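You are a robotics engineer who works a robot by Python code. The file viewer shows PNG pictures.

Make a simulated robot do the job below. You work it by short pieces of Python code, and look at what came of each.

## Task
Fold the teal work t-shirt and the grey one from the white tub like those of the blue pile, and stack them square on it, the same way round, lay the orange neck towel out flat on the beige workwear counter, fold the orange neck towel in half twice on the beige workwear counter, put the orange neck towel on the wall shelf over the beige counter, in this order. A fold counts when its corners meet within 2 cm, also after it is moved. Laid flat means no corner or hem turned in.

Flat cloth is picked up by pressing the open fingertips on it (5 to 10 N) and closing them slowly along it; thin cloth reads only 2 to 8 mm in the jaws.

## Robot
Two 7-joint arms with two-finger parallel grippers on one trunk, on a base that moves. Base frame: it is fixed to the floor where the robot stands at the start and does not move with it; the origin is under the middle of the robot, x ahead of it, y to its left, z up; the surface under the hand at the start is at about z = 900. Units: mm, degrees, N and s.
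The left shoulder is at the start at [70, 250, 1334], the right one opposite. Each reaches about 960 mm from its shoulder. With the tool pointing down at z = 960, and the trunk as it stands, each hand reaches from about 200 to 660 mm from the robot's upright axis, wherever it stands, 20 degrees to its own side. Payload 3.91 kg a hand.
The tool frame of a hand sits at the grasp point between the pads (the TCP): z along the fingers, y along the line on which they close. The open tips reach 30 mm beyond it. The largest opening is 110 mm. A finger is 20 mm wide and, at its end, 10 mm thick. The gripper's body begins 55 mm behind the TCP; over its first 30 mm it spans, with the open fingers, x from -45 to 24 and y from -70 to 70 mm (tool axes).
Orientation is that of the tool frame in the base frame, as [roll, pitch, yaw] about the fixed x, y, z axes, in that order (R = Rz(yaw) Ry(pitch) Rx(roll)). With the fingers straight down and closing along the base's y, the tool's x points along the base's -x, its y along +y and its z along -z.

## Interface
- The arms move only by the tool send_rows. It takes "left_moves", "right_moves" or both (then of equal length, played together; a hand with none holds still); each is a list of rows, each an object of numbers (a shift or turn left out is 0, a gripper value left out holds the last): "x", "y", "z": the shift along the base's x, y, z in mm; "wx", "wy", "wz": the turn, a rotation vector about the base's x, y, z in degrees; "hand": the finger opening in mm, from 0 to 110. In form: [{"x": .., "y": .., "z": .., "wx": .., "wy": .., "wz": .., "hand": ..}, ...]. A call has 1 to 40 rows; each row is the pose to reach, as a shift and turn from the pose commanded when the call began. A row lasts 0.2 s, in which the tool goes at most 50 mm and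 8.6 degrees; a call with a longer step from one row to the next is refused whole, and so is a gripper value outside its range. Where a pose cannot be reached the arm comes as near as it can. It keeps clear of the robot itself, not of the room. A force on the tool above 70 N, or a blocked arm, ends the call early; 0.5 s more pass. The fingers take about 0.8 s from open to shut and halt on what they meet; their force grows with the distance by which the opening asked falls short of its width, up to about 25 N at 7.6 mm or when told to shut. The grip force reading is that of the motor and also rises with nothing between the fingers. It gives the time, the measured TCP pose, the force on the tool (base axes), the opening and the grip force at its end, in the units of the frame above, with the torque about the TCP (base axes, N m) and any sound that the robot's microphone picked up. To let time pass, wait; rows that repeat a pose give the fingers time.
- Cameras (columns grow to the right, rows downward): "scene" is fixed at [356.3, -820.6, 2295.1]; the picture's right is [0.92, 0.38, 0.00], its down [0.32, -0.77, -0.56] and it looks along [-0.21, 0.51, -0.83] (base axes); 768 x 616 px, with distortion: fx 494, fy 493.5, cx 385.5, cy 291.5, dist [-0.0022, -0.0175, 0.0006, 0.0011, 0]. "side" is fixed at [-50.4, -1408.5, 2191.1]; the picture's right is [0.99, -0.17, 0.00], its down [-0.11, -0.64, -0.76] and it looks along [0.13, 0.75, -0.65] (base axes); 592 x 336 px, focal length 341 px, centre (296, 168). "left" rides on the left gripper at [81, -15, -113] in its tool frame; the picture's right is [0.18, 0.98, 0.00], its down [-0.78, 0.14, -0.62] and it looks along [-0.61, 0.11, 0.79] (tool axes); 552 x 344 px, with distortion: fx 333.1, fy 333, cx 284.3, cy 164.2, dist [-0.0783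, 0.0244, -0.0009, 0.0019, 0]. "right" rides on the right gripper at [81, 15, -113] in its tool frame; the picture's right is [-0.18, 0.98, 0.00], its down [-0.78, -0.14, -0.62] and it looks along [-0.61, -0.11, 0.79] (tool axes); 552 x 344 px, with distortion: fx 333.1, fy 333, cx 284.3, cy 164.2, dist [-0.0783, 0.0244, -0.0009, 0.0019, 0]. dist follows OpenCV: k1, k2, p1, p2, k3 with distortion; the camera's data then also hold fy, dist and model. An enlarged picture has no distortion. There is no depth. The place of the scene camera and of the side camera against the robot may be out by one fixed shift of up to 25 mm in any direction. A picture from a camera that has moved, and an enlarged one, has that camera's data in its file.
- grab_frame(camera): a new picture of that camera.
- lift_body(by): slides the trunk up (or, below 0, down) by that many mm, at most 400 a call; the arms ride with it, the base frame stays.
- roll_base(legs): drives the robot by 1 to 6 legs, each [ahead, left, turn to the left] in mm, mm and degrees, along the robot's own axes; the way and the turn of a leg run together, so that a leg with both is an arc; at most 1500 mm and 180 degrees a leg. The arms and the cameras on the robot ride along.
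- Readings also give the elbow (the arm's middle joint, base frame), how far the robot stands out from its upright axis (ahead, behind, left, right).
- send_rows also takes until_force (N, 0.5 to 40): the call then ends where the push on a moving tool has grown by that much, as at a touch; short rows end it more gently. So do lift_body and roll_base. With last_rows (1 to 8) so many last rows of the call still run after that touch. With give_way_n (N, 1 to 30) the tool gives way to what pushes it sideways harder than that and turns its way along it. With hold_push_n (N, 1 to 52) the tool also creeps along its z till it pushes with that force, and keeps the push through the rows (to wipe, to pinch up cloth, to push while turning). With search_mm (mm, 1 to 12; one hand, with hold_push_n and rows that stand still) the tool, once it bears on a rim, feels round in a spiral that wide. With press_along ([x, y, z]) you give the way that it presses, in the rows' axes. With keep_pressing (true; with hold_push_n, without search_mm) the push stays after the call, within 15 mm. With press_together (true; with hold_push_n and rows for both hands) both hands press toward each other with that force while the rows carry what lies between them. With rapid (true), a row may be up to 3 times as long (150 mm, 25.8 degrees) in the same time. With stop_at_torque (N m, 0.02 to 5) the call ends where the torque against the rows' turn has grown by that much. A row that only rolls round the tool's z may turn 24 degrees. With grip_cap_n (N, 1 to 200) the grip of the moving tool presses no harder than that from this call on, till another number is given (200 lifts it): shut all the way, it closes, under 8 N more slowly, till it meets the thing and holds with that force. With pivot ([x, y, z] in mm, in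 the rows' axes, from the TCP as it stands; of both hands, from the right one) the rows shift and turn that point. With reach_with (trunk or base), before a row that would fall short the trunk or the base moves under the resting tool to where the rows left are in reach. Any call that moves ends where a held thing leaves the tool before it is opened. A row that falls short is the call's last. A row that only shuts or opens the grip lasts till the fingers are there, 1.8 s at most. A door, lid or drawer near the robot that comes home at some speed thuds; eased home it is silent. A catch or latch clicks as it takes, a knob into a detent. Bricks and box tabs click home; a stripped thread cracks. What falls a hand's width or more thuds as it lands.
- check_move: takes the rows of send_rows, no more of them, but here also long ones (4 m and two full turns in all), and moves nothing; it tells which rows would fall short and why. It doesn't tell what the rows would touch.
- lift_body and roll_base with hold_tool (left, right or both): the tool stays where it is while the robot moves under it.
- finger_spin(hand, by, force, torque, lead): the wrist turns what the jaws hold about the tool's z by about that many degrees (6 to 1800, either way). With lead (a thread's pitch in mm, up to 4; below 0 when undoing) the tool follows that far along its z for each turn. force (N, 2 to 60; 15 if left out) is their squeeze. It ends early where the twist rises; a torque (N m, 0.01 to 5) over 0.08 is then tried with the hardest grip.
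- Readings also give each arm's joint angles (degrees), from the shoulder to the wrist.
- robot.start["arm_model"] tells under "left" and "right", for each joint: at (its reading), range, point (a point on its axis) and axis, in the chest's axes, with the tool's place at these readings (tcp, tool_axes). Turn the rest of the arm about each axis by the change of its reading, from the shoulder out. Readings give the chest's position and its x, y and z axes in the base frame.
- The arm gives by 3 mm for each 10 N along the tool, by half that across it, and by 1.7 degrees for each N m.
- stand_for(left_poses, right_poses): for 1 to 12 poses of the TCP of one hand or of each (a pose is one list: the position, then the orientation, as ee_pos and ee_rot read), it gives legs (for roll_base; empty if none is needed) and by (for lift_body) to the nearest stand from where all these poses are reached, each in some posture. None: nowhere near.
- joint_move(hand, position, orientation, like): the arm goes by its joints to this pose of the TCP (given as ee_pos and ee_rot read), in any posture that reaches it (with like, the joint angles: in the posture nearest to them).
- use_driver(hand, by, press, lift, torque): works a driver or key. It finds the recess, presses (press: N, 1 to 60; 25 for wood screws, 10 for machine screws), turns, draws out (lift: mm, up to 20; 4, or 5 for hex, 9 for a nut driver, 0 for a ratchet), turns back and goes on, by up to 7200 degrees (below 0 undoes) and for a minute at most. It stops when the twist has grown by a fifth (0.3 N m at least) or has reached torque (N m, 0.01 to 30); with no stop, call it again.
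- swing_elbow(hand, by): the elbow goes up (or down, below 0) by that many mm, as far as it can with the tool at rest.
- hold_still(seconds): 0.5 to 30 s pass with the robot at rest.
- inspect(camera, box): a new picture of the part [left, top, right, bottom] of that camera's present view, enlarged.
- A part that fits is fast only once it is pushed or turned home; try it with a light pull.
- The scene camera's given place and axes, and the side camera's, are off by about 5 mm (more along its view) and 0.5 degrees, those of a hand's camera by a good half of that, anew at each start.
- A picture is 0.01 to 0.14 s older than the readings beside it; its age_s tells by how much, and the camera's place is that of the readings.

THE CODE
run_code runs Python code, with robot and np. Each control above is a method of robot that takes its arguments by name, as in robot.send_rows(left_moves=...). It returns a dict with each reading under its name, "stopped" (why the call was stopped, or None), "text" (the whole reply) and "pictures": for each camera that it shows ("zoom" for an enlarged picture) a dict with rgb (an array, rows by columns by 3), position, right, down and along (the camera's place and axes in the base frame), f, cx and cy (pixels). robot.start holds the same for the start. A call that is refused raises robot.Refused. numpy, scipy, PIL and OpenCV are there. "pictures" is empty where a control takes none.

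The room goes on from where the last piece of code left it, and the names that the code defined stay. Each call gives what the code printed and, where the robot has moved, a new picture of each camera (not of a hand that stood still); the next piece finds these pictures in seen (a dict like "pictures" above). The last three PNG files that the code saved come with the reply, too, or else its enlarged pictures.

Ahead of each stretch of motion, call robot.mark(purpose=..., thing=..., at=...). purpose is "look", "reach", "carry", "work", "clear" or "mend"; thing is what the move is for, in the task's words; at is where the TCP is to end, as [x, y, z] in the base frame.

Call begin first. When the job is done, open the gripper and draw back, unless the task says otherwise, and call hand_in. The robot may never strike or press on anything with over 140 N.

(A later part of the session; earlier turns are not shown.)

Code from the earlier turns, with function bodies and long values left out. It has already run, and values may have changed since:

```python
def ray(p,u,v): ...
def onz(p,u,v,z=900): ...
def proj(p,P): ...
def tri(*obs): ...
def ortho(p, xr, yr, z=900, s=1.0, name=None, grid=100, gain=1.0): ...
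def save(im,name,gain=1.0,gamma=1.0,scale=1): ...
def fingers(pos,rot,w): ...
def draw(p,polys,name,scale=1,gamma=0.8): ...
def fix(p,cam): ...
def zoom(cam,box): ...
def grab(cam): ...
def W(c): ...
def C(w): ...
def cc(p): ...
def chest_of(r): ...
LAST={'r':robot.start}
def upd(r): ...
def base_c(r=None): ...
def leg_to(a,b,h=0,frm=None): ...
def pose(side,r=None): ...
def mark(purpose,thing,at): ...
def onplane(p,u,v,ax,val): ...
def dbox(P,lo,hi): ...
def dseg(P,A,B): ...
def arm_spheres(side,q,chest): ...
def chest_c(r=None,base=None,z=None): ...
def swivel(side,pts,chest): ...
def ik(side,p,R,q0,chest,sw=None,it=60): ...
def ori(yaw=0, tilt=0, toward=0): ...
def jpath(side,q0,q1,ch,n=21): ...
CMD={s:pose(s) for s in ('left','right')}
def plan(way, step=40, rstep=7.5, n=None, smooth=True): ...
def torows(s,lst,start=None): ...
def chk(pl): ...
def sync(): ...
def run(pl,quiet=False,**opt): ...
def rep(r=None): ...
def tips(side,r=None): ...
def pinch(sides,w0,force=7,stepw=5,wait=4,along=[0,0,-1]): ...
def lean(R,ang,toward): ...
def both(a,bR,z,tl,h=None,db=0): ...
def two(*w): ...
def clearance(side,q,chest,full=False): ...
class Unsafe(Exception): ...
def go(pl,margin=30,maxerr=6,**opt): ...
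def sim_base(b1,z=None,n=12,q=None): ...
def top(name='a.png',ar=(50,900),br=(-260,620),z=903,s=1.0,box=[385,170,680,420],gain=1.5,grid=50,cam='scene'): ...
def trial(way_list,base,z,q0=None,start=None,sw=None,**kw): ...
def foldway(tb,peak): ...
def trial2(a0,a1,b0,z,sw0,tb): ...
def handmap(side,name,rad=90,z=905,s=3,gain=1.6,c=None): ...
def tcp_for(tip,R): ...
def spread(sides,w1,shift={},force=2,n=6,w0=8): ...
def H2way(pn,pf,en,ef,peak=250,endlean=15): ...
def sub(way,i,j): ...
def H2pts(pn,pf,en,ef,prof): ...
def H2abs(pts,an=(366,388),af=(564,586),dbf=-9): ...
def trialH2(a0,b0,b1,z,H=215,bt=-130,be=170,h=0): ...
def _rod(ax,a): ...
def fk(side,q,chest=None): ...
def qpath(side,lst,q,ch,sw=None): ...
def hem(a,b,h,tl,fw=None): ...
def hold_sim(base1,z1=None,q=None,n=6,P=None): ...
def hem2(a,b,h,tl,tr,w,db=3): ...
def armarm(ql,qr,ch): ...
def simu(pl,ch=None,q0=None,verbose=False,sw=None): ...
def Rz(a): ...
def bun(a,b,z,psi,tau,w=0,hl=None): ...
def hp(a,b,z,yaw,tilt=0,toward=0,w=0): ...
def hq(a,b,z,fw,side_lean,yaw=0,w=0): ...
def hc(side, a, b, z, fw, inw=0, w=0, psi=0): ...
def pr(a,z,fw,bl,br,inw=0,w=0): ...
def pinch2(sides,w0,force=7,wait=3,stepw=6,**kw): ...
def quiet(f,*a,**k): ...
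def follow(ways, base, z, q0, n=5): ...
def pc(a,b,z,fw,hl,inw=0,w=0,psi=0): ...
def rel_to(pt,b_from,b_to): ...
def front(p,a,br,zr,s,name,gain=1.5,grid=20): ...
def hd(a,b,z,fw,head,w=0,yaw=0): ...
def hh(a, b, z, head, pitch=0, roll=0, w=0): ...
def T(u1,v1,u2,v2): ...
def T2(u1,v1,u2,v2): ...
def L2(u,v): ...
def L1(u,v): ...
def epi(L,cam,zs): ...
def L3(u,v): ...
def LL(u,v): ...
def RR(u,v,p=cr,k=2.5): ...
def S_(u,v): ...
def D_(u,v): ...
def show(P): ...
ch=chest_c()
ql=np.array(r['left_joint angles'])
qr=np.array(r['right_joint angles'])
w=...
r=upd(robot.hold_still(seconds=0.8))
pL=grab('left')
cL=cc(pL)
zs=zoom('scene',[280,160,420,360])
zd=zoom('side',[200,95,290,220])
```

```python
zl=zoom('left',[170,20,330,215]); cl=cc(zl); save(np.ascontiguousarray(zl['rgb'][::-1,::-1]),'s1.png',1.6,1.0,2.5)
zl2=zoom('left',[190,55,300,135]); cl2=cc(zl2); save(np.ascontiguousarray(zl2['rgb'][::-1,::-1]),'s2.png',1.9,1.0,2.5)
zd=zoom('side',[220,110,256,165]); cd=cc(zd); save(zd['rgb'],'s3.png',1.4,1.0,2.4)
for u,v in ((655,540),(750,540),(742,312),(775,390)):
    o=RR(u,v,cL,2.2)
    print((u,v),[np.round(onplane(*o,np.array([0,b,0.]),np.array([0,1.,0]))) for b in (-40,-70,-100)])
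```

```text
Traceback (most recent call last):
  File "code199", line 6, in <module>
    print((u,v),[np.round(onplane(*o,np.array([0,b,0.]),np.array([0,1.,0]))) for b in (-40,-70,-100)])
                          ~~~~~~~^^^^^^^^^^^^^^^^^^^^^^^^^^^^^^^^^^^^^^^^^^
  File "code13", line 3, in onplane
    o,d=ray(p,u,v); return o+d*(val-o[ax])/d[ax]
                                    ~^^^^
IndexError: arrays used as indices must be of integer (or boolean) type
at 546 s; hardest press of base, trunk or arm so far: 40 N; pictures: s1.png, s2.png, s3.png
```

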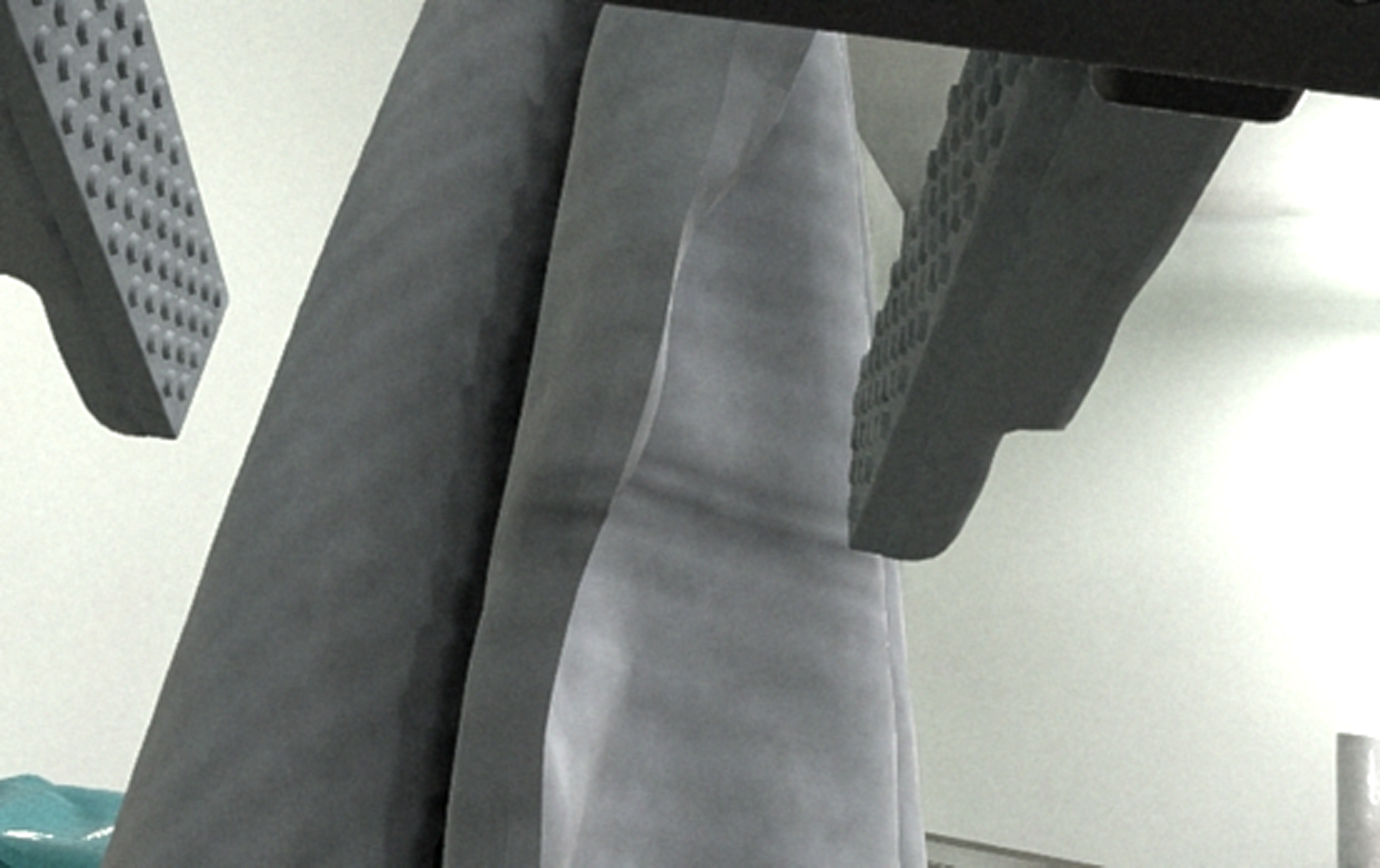

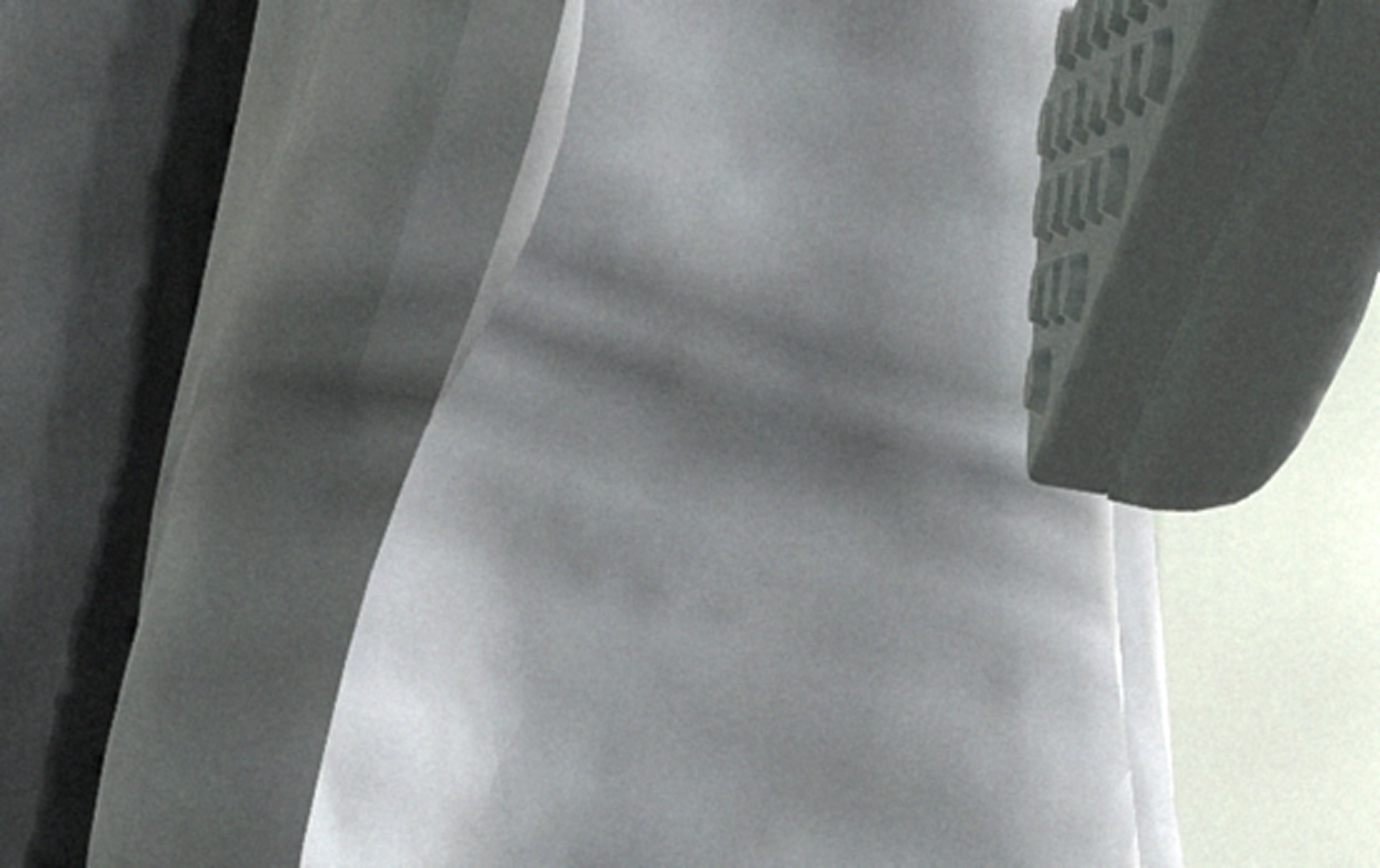

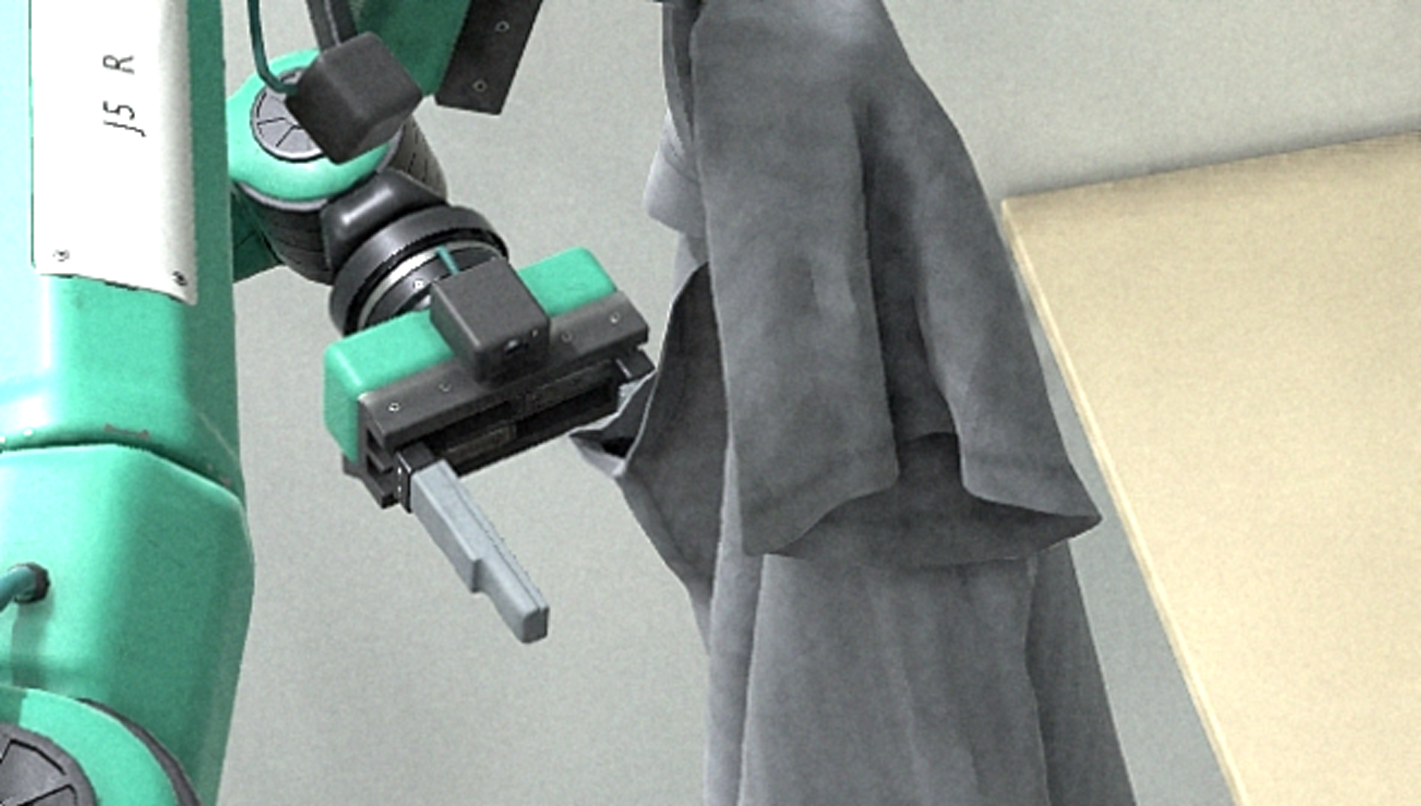

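```python
o=RR(885,550,cl,2.5)
for b in (-40,-60,-80,-100,-120):
    p=onplane(*o,1,b); print(np.round(p),np.round(np.array(proj(cd,p)).ravel()[:2]*2.4))
w={'left':[hh(-190,40,1085,-45,18,0,66),hh(-225,-45,1080,-18,15,0,60)]}
out=trial([w,{'left':[hh(-70,-95,1075,-15,5,0,60)]}],base_c(),1490)
```

```text
[-138.  -40. 1096.] [654. 776.]
[-134.  -60. 1099.] [675. 803.]
[-129.  -80. 1101.] [697. 831.]
[-125. -100. 1104.] [719. 859.]
[-120. -120. 1106.] [741. 888.]
 sim left 7 rows; clear (216, 'lwall', 7, 0) err 0 q [-20, -19, -10, 112, 18, -25, -41] elb [-797.   42. 1130.] sw -34
 sim left 5 rows; clear (288, 'counter', 17, 4) err 0 q [4, -20, -9, 82, 22, -6, -40] elb [-643.   40. 1117.] sw -25
at 546 s; hardest press of base, trunk or arm so far: 40 N; pictures: none, as the robot has not moved
```

```python
for db,psi,hd_ in ((0,-10,-38),(90,-10,-30),(90,-25,-40),(120,-25,-35)):
    E=np.array([-125,-85+db+(psi+10)*-1.0]); d=np.array([np.cos(np.radians(hd_)),np.sin(np.radians(hd_))])
    p1=E-d*90; p3=E+d*35
    w=two((hh(p1[0]+15,p1[1]+50,1090,(hd_-68)/2,18,0,66),hc('right',-58,-110+db/2,1445,65,15,0,(psi-10)/2)),(hh(p1[0],p1[1],1095,hd_,12,0,60),hc('right',-55,-110+db,1445,65,15,0,psi)))
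    print(db,psi,hd_); out=trial([w,{'left':[hh(p3[0],p3[1],1100,hd_,5,0,60)]}],base_c(),1490)
```

```text
0 -10 -38
 sim left 5 rows; clear (222, 'lwall', 7, 0) err 0 q [-8, 2, -13, 109, 48, -34, -48] elb [-723.  186. 1092.] sw 0
 sim right 5 rows; clear (491, 'steel', 7, 2) err 0 q [81, 26, -72, 110, 24, -83, -13] elb [-325. -483. 1438.] sw 75
 sim left 4 rows; clear (301, 'counter', 17, 3) err 0 q [7, -2, -20, 89, 58, -21, -57] elb [-618.  155. 1096.] sw 1
90 -10 -30
 sim left 6 rows; clear (205, 'lwall', 7, 0) err 0 q [-13, 3, -5, 113, 49, -32, -48] elb [-755.  196. 1096.] sw 3
 sim right 6 rows; clear (452, 'shelf', 17, 5) err 0 q [82, 14, -75, 102, 21, -87, -11] elb [-297. -399. 1443.] sw 75
 sim left 4 rows; clear (308, 'counter', 17, 3) err 0 q [3, 0, -12, 94, 57, -22, -55] elb [-646.  175. 1092.] sw 1
90 -25 -40
 sim left 4 rows; clear (196, 'lwall', 7, 0) err 0 q [-8, 12, -4, 109, 69, -38, -58] elb [-724.  262. 1101.] sw 17
 sim right 4 rows; clear (430, 'shelf', 17, 3) err 0 q [84, 6, -76, 95, 17, -101, -3] elb [-290. -349. 1450.] sw 76
 sim left 4 rows; clear (283, 'lwall', 7, 0) err 0 q [5, 4, -10, 92, 74, -32, -68] elb [-630.  202. 1095.] sw 7
120 -25 -35
 sim left 6 rows; clear (188, 'lwall', 7, 1) err 0 q [-11, 11, -1, 111, 66, -36, -56] elb [-742.  255. 1101.] sw 16
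 sim right 6 rows; clear (409, 'shelf', 17, 5) err 0 q [84, 2, -77, 91, 17, -101, -3] elb [-289. -320. 1453.] sw 76
 sim left 4 rows; clear (288, 'lwall', 7, 0) err 0 q [4, 5, -8, 94, 72, -29, -66] elb [-642.  206. 1093.] sw 7
at 546 s; hardest press of base, trunk or arm so far: 40 N; pictures: none, as the robot has not moved
```

```python
hd_=-35; E=np.array([-127,-85.]); d=np.array([np.cos(np.radians(hd_)),np.sin(np.radians(hd_))]); p1=E-d*80
go(plan({'left':[hh(p1[0]+18,p1[1]+55,1092,-52,17,0,66),hh(p1[0],p1[1],1098,hd_,10,0,60)]},step=30))
pL=grab('left'); cL2=cc(pL); save(np.ascontiguousarray(pL['rgb'][::-1,::-1]),'s1.png',1.5,0.9,2.2)
zl3=zoom('left',[210,20,370,190]); cl3=cc(zl3); save(np.ascontiguousarray(zl3['rgb'][::-1,::-1]),'s2.png',1.6,1.0,2.5)
zd=zoom('side',[210,110,260,175]); cd=cc(zd); save(zd['rgb'],'s3.png',1.4,1.0,2.4)
```

```text
sim left 6 rows; clear (222, 'lwall', 7, 0) err 0 q [-9, -1, -13, 109, 46, -30, -50] elb [-730.  163. 1092.] sw -5
t 547.8 stopped: None | base [-755.9  -73.2   -0.1] chest z 1489.5
  left tcp [-216.8  -22.4 1104.1] z [0.81, -0.56, -0.17] y [0.57, 0.82, 0.0] F [-1.1 -0.2  1.6] w 59.9 g 0.0 elb [-735.  157. 1093.] q [-10, -2, -12, 109, 47, -30, -51] sw -6 clr 359 lwall
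  right tcp [ -87.5 -112.5 1456.6] z [0.91, 0.11, -0.41] y [-0.41, 0.07, -0.91] F [-0.8 -0.4 -1.3] w 3.7 g 25.2 elb [-324. -486. 1438.] q [81, 26, -72, 112, 24, -85, -13] sw 75 clr 491 steel
  extra {'hardest press of base, trunk or arm so far': '40 N', 'stops so far': 1}
at 549 s; hardest press of base, trunk or arm so far: 40 N; pictures: scene, left, side, s1.png, s2.png, s3.png
```

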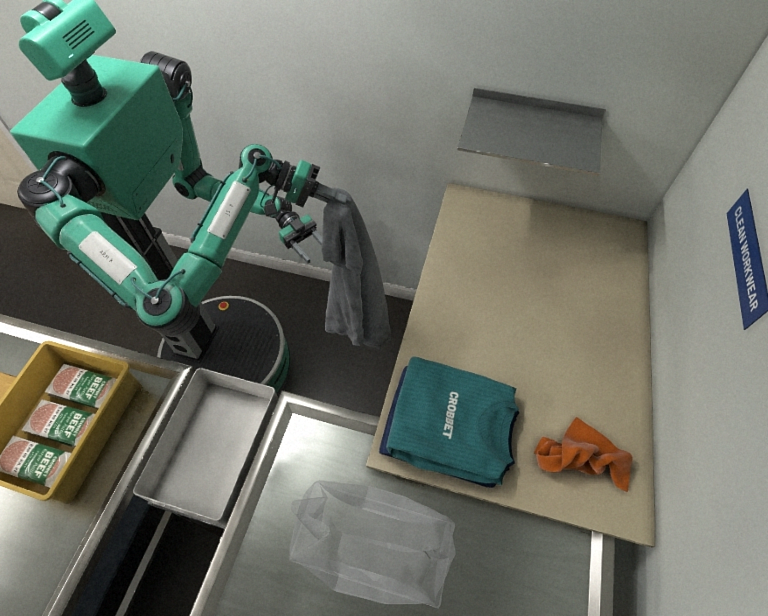

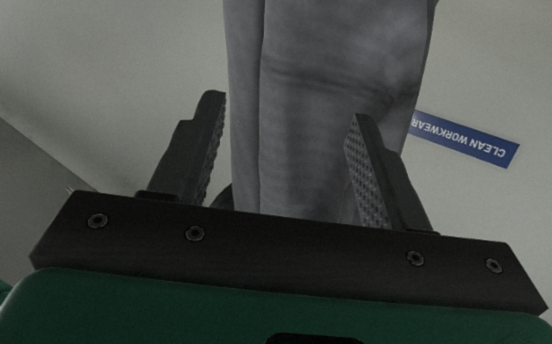

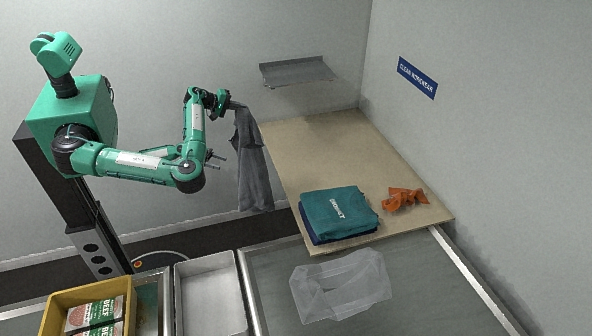

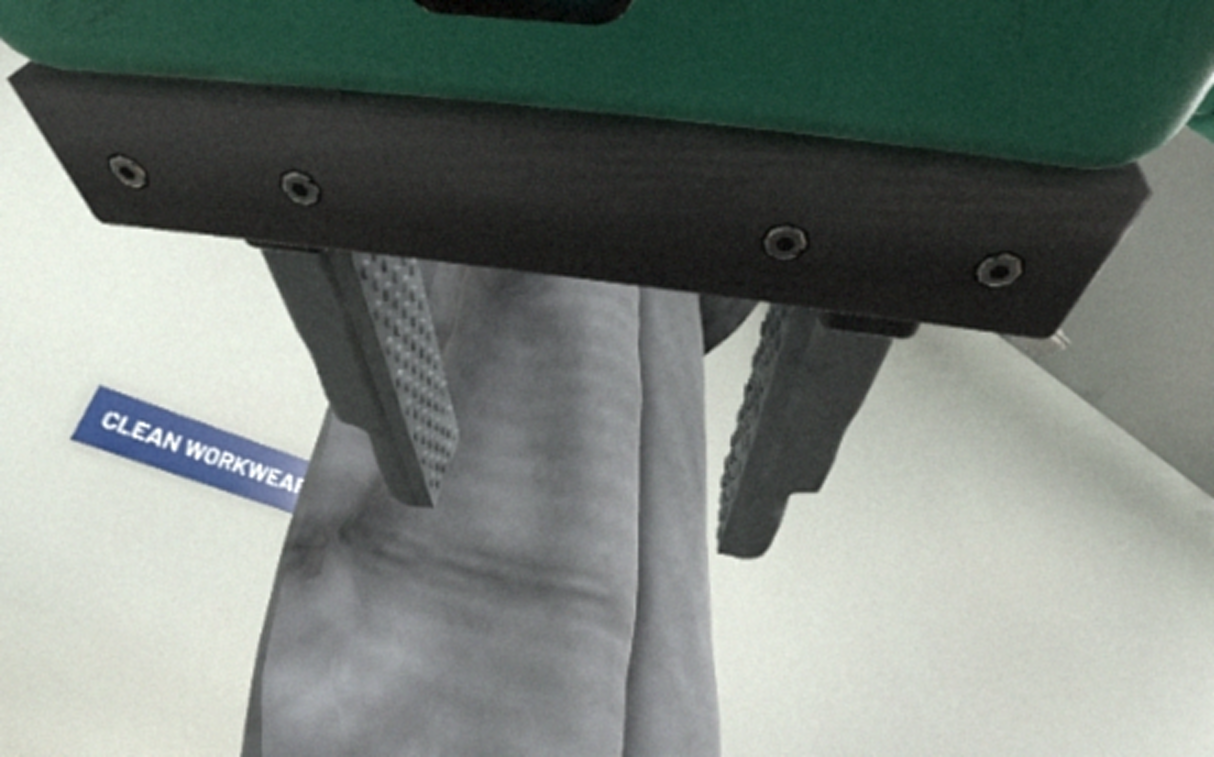

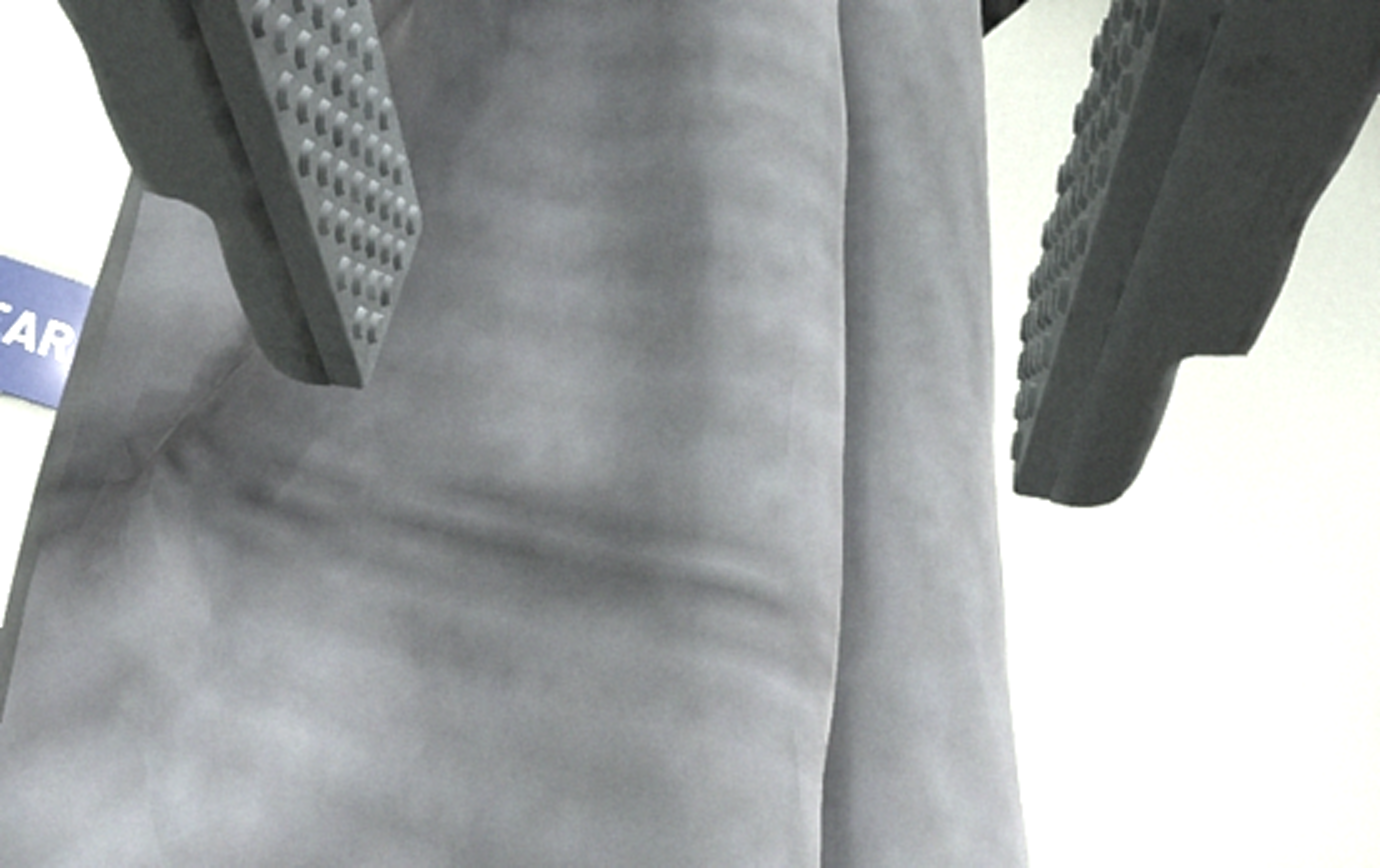

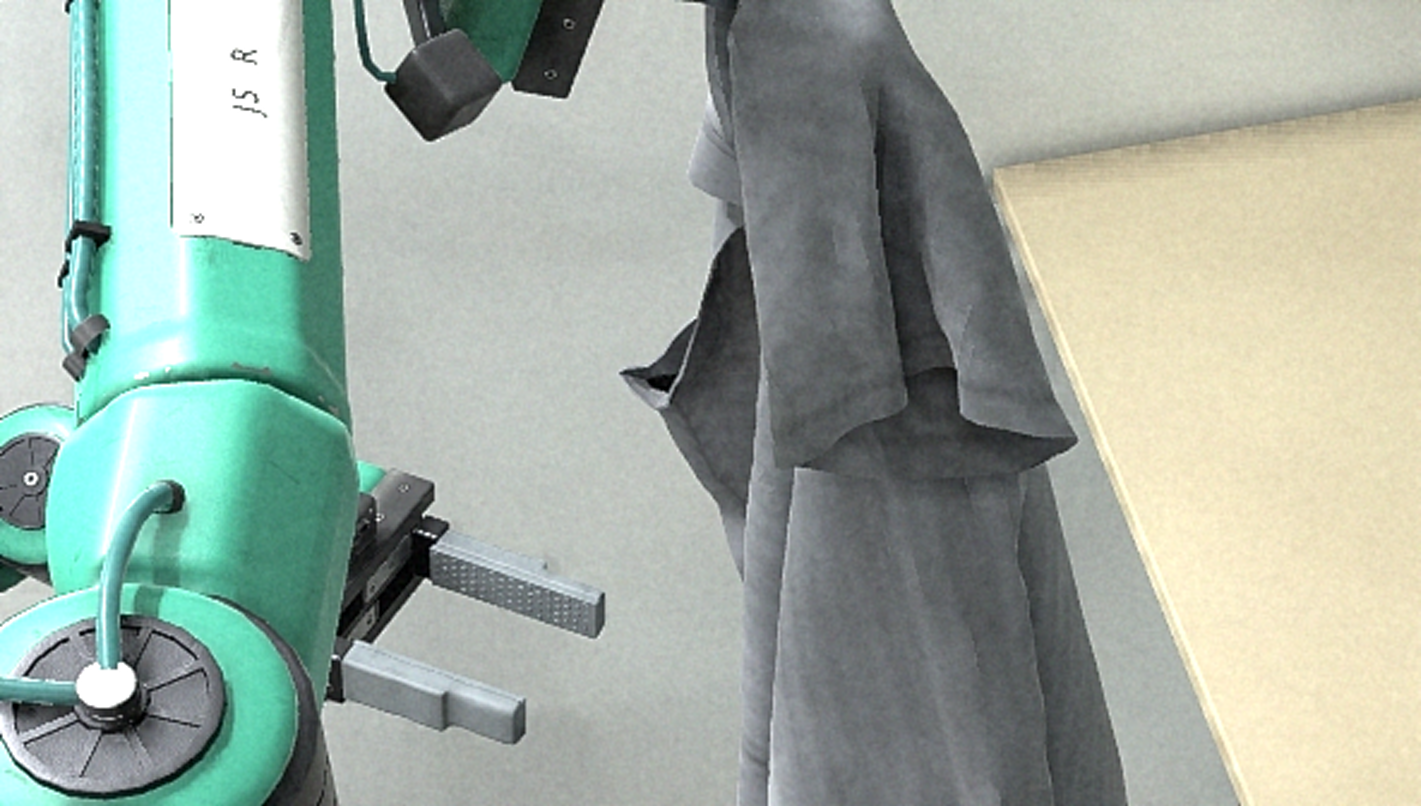

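```python
def ray_pts(o,ts):
    p,u,v=o; O,D=ray(p,u,v); D=D/np.linalg.norm(D); return [O+D*t for t in ts]
def back(p,P,k=2.5):
    uv=np.array(proj(p,P)).ravel()[:2]; H,W_=p['rgb'].shape[:2]; return np.round([(W_-1-uv[0])*k,(H-1-uv[1])*k])
for nm,(u,v) in dict(edge=(838,630),e1=(760,600),mid=(600,570),mid2=(440,530),val=(255,500),fold=(1000,630),nb=(845,630)).items():
    print(nm)
    for P in ray_pts(RR(u,v,cl3,2.5),(230,245,260,275,290,305,320)):
        print('   ',P.round(),'in zl',back(cl,P),'side',np.round(np.array(proj(cd,P)).ravel()[:2]*2.4))
```

```text
edge
    [-143.  -92. 1091.] in zl [957. 618.] side [711. 748.]
    [-131. -101. 1094.] in zl [908. 600.] side [743. 749.]
    [-119. -109. 1097.] in zl [863. 583.] side [775. 751.]
    [-107. -117. 1100.] in zl [822. 568.] side [808. 753.]
    [ -95. -126. 1103.] in zl [784. 554.] side [841. 754.]
    [ -83. -134. 1106.] in zl [748. 541.] side [874. 756.]
    [ -71. -143. 1109.] in zl [715. 529.] side [907. 758.]
e1
    [-137.  -83. 1093.] in zl [922. 599.] side [720. 727.]
    [-125.  -91. 1096.] in zl [872. 580.] side [753. 727.]
    [-112.  -99. 1099.] in zl [826. 563.] side [786. 728.]
    [-100. -106. 1102.] in zl [783. 547.] side [819. 728.]
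    [ -88. -114. 1106.] in zl [744. 533.] side [853. 728.]
    [ -75. -122. 1109.] in zl [707. 519.] side [886. 728.]
    [ -63. -130. 1112.] in zl [673. 507.] side [920. 728.]
mid
    [-127.  -64. 1093.] in zl [849. 580.] side [739. 694.]
    [-113.  -71. 1096.] in zl [795. 560.] side [773. 692.]
    [-100.  -77. 1099.] in zl [746. 542.] side [807. 690.]
    [ -87.  -84. 1102.] in zl [700. 525.] side [841. 688.]
    [ -74.  -91. 1105.] in zl [658. 510.] side [875. 686.]
    [ -61.  -97. 1109.] in zl [618. 495.] side [909. 684.]
    [ -48. -104. 1112.] in zl [582. 482.] side [944. 682.]
mid2
    [-118.  -44. 1093.] in zl [779. 556.] side [752. 659.]
    [-104.  -50. 1097.] in zl [721. 535.] side [786. 655.]
    [ -91.  -55. 1100.] in zl [668. 515.] side [821. 650.]
    [ -77.  -60. 1103.] in zl [618. 497.] side [855. 646.]
    [ -63.  -65. 1106.] in zl [572. 480.] side [890. 641.]
    [ -50.  -71. 1110.] in zl [530. 465.] side [924. 637.]
    [ -36.  -76. 1113.] in zl [490. 450.] side [959. 632.]
val
    [-110.  -21. 1092.] in zl [700. 541.] side [762. 625.]
    [ -96.  -25. 1095.] in zl [636. 518.] side [797. 619.]
    [ -82.  -29. 1098.] in zl [577. 497.] side [831. 612.]
    [ -67.  -33. 1101.] in zl [523. 477.] side [866. 606.]
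    [ -53.  -37. 1104.] in zl [472. 459.] side [901. 599.]
    [ -39.  -41. 1107.] in zl [425. 442.] side [936. 592.]
    [ -25.  -44. 1111.] in zl [381. 426.] side [970. 586.]
fold
    [-156. -108. 1094.] in zl [1035.  620.] side [683. 773.]
    [-145. -118. 1097.] in zl [989. 603.] side [714. 777.]
    [-134. -127. 1100.] in zl [947. 587.] side [745. 780.]
    [-123. -137. 1104.] in zl [908. 572.] side [776. 783.]
    [-111. -146. 1107.] in zl [872. 559.] side [807. 787.]
    [-100. -156. 1110.] in zl [839. 546.] side [839. 790.]
    [ -89. -165. 1114.] in zl [808. 534.] side [871. 794.]
nb
    [-143.  -93. 1091.] in zl [961. 618.] side [710. 749.]
    [-131. -101. 1094.] in zl [912. 600.] side [742. 751.]
    [-119. -110. 1097.] in zl [867. 584.] side [774. 752.]
    [-107. -118. 1100.] in zl [826. 568.] side [807. 754.]
    [ -95. -127. 1103.] in zl [788. 554.] side [840. 756.]
    [ -83. -135. 1106.] in zl [752. 541.] side [873. 757.]
    [ -71. -144. 1109.] in zl [719. 529.] side [906. 759.]
at 549 s; hardest press of base, trunk or arm so far: 40 N; pictures: none, as the robot has not moved
```

```python
for P in ((-60,-70,1380,35,15,0,-30),(-50,-60,1350,35,15,0,-35),(-50,-60,1330,25,15,0,-40),(-50,-60,1400,45,25,0,-35),(-40,-40,1360,30,5,0,-45)):
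    print(P); show(hc('right',*P))
    out=trial([{'right':[hc('right',*P)]}],base_c(),1490)
```

```text
(-60, -70, 1380, 35, 15, 0, -30)
[ -78.  -68. 1404.] x [-0.3 -0.9 -0.2] y [-0.7  0.4 -0.6] z [ 0.6 -0.1 -0.8]
 sim right 5 rows; clear (453, 'shelf', 17, 4) err 0 q [79, 12, -66, 92, 41, -102, -1] elb [-299. -387. 1420.] sw 66
(-50, -60, 1350, 35, 15, 0, -35)
[ -68.  -57. 1374.] x [-0.4 -0.9 -0.2] y [-0.7  0.5 -0.6] z [ 0.6 -0.1 -0.8]
 sim right 6 rows; clear (425, 'shelf', 17, 5) err 0 q [76, 9, -67, 88, 37, -102, 3] elb [-299. -367. 1404.] sw 65
(-50, -60, 1330, 25, 15, 0, -40)
[ -64.  -58. 1356.] x [-0.5 -0.8 -0.2] y [-0.7  0.6 -0.4] z [ 0.5 -0.1 -0.9]
 sim right 7 rows; clear (416, 'shelf', 17, 6) err 0 q [74, 8, -63, 84, 42, -102, 6] elb [-301. -361. 1392.] sw 61
(-50, -60, 1400, 45, 25, 0, -35)
[ -73.  -59. 1419.] x [-0.3 -0.9 -0.3] y [-0.6  0.4 -0.7] z [ 0.8 -0.  -0.6]
 sim right 4 rows; clear (450, 'shelf', 17, 3) err 0 q [78, 13, -68, 97, 30, -97, 2] elb [-301. -394. 1415.] sw 68
(-40, -40, 1360, 30, 5, 0, -45)
[ -52.  -31. 1386.] x [-0.7 -0.7 -0.1] y [-0.6  0.6 -0.5] z [ 0.4 -0.3 -0.9]
 sim right 8 rows; clear (377, 'shelf', 17, 7) err 0 q [80, -3, -65, 69, 38, -112, 7] elb [-293. -288. 1432.] sw 63
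at 549 s; hardest press of base, trunk or arm so far: 40 N; pictures: none, as the robot has not moved
```

```python
go(plan(two((hh(-195,5,1035,-35,10,0,60),hc('right',-55,-65,1375,35,15,0,-35))),step=14,rstep=4))
r=upd(robot.hold_still(seconds=1.0))
pL=grab('left'); cL2=cc(pL); save(np.ascontiguousarray(pL['rgb'][::-1,::-1]),'s1.png',1.5,0.9,2.2)
zl3=zoom('left',[190,10,390,200]); cl3=cc(zl3); save(np.ascontiguousarray(zl3['rgb'][::-1,::-1]),'s2.png',1.6,1.0,2.5)
zd=zoom('side',[215,110,275,190]); cd=cc(zd); save(zd['rgb'],'s3.png',1.4,1.0,2.4)
```

```text
sim left 10 rows; clear (288, 'lwall', 7, 9) err 0 q [-9, 11, -17, 101, 68, -19, -62] elb [-725.  242. 1097.] sw 12
 sim right 10 rows; clear (438, 'shelf', 17, 9) err 0 q [78, 9, -66, 89, 38, -104, 3] elb [-295. -371. 1416.] sw 66
t 552.5 stopped: None | base [-755.9  -73.2   -0.1] chest z 1490.1
  left tcp [-218.8   21.7 1040. ] z [0.81, -0.56, -0.18] y [0.57, 0.82, -0.0] F [-1.   0.2  0.8] w 59.9 g 0.1 elb [-731.  230. 1097.] q [-9, 9, -15, 101, 66, -21, -62] sw 10 clr 299 lwall
  right tcp [ -72.7  -61.6 1398.6] z [0.6, -0.11, -0.79] y [-0.67, 0.47, -0.57] F [-0.6 -0.7 -0.6] w 3.7 g 24.5 elb [-296. -371. 1416.] q [78, 9, -65, 90, 38, -105, 3] sw 65 clr 440 shelf
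  extra {'hardest press of base, trunk or arm so far': '40 N', 'stops so far': 1}
at 555 s; hardest press of base, trunk or arm so far: 40 N; pictures: scene, right, left, side, s1.png, s2.png, s3.png
```

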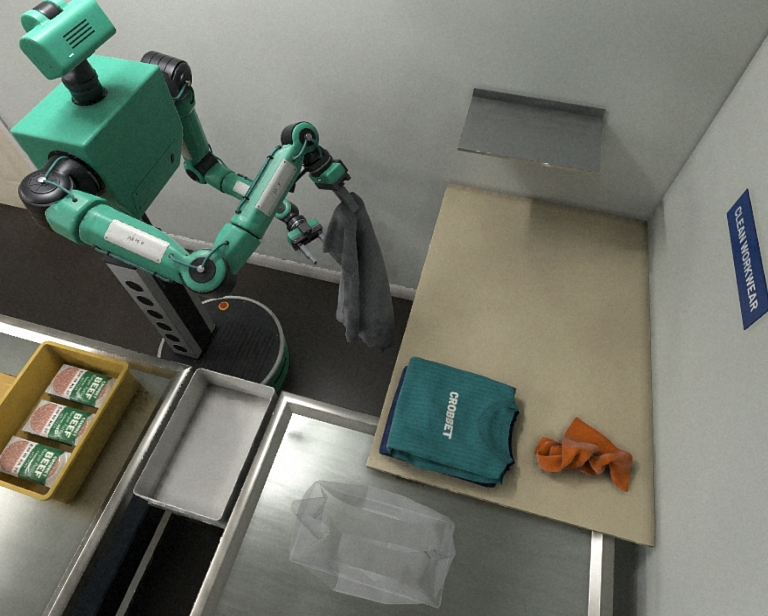

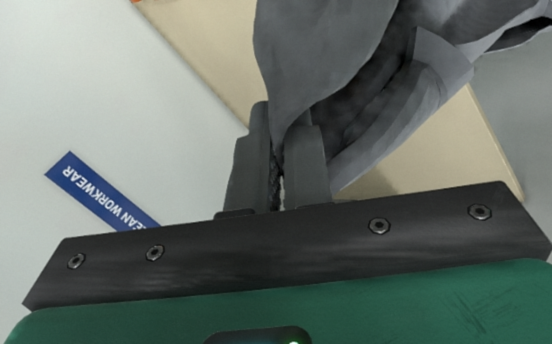

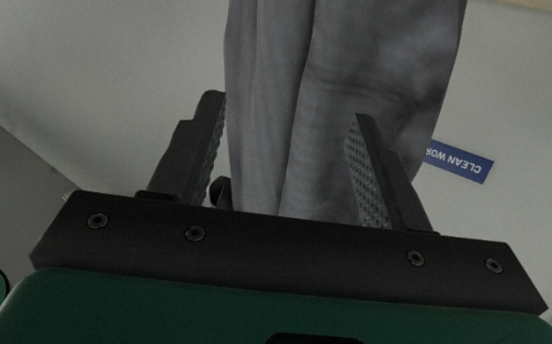

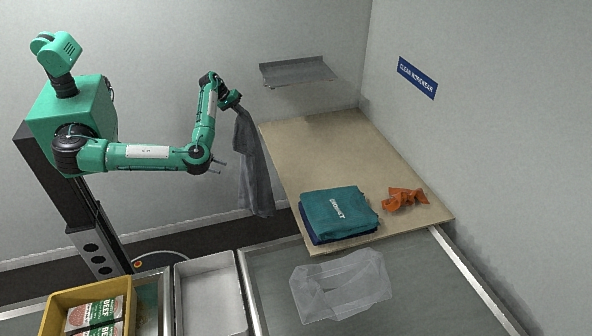

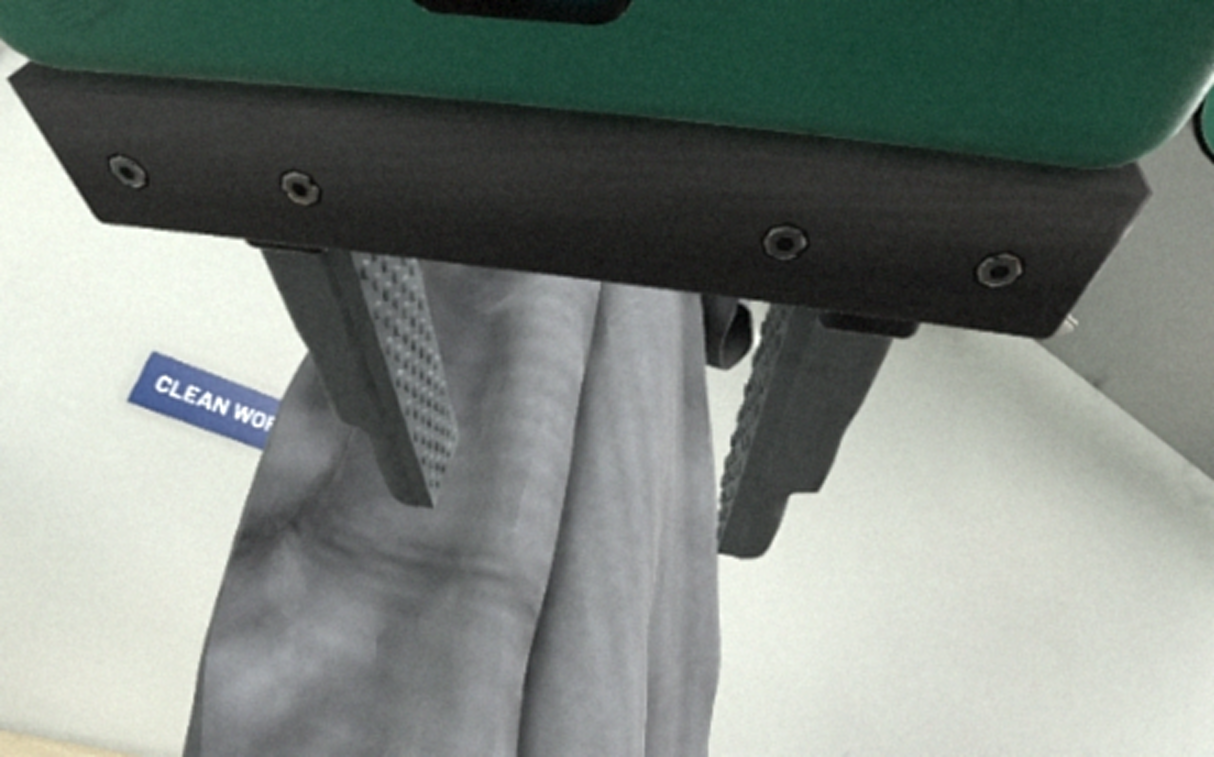

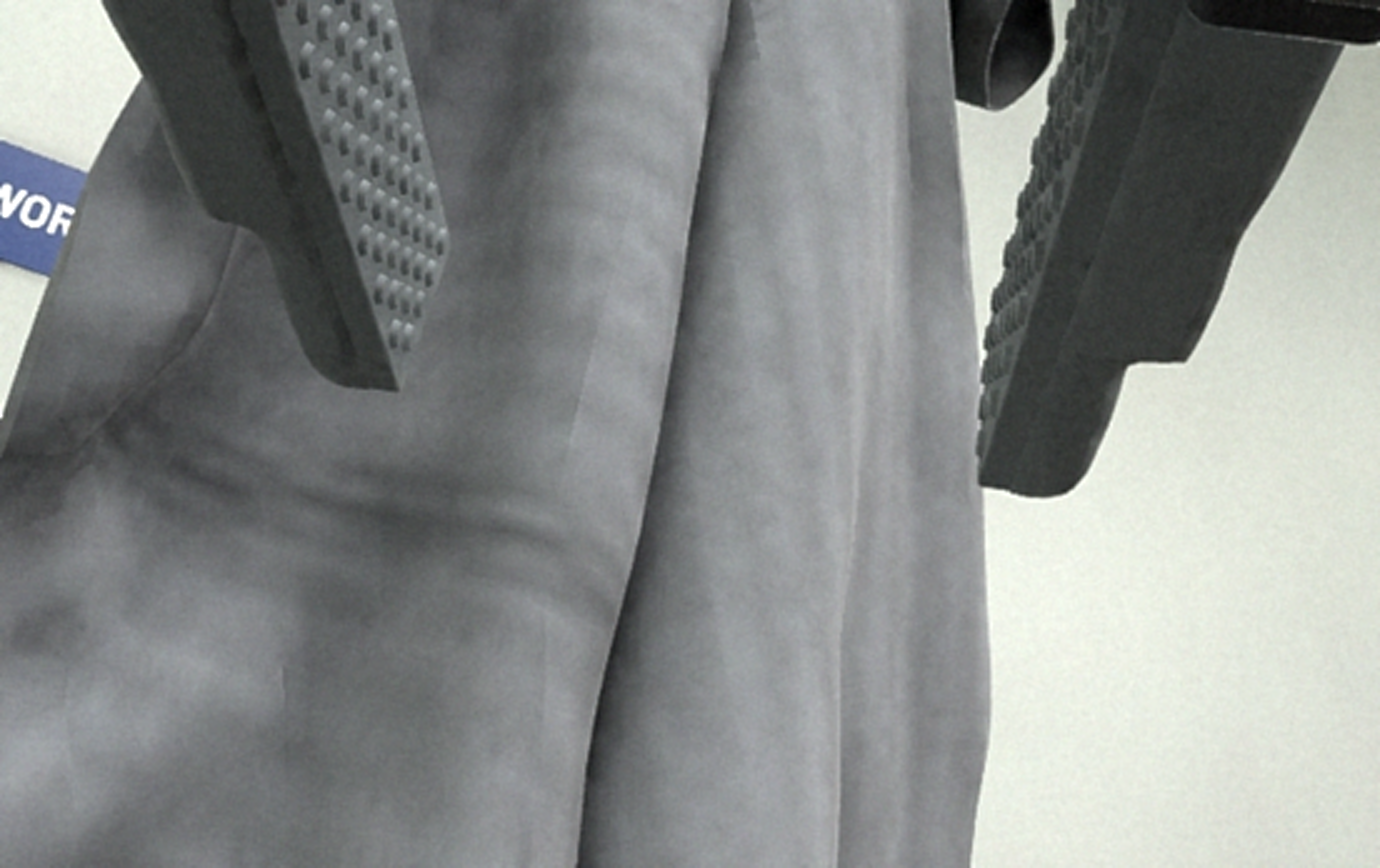

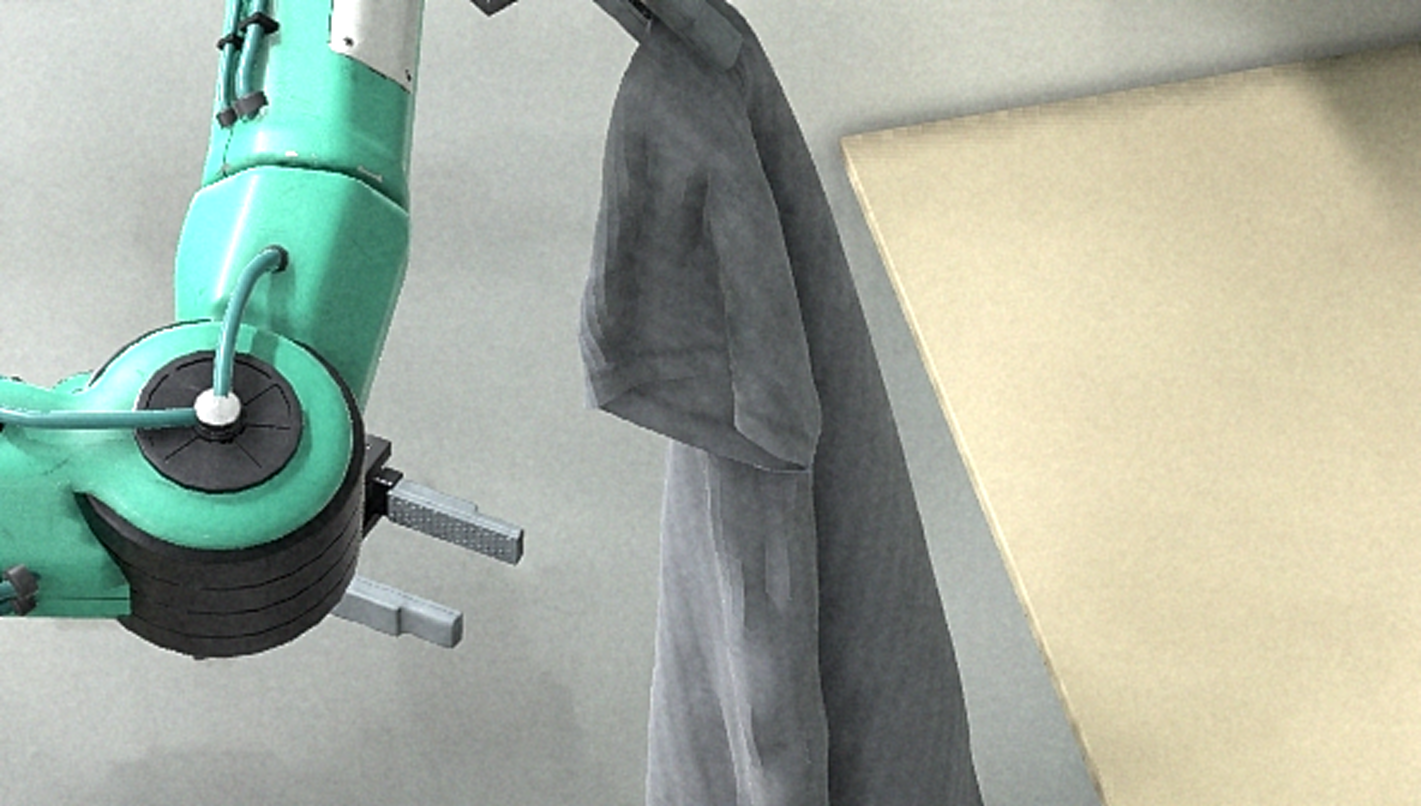

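```python
zr=zoom('right',[400,0,551,110]); cr=cc(zr); save(zr['rgb'],'s1.png',1.5,1.0,2.5)
zs=zoom('scene',[300,200,380,290]); cs=cc(zs); save(zs['rgb'],'s2.png',1.5,1.0,1.5)
for nm,(u,v) in dict(edge=(625,590),top=(730,0),fold=(985,590)).items():
    print(nm)
    for P in ray_pts(RR(u,v,cl3,2.5),(230,245,260,275,290,305,320)):
        print('   ',P.round(),'right',np.round(np.array(proj(cr,P)).ravel()[:2]*2.5),'side',np.round(np.array(proj(cd,P)).ravel()[:2]*2.4),'scene',np.round(np.array(proj(cs,P)).ravel()[:2]*1.5))
```

```text
edge
    [-130.  -23. 1023.] right [ 1545. -1046.] side [628. 619.] scene [600. 744.]
    [-117.  -30. 1025.] right [ 1372. -1007.] side [655. 618.] scene [632. 765.]
    [-104.  -37. 1028.] right [1208. -970.] side [681. 618.] scene [665. 786.]
    [ -91.  -43. 1031.] right [1050. -934.] side [708. 617.] scene [698. 807.]
    [ -78.  -50. 1034.] right [ 900. -900.] side [735. 617.] scene [731. 829.]
    [ -65.  -57. 1036.] right [ 757. -868.] side [761. 616.] scene [765. 851.]
    [ -52.  -64. 1039.] right [ 619. -837.] side [788. 616.] scene [799. 873.]
top
    [-159.   -5. 1106.] right [1918. -805.] side [548. 484.] scene [508. 516.]
    [-148.  -11. 1114.] right [1720. -745.] side [570. 475.] scene [535. 521.]
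    [-136.  -17. 1122.] right [1528. -685.] side [592. 465.] scene [562. 527.]
    [-125.  -23. 1131.] right [1342. -628.] side [614. 455.] scene [590. 532.]
    [-114.  -28. 1139.] right [1160. -572.] side [636. 445.] scene [618. 537.]
    [-103.  -34. 1147.] right [ 983. -518.] side [658. 434.] scene [646. 543.]
    [ -92.  -40. 1155.] right [ 812. -465.] side [681. 424.] scene [675. 548.]
fold
    [-161.  -65. 1031.] right [ 1874. -1772.] side [580. 669.] scene [461. 812.]
    [-150.  -74. 1035.] right [ 1681. -1760.] side [603. 672.] scene [483. 838.]
    [-139.  -84. 1038.] right [ 1494. -1748.] side [627. 675.] scene [506. 865.]
    [-128.  -94. 1041.] right [ 1313. -1736.] side [651. 678.] scene [530. 892.]
    [-117. -103. 1045.] right [ 1137. -1725.] side [676. 681.] scene [553. 919.]
    [-106. -113. 1048.] right [  966. -1714.] side [700. 684.] scene [577. 946.]
    [ -95. -122. 1051.] right [  801. -1703.] side [725. 687.] scene [601. 974.]
at 555 s; hardest press of base, trunk or arm so far: 40 N; pictures: s1.png, s2.png
```

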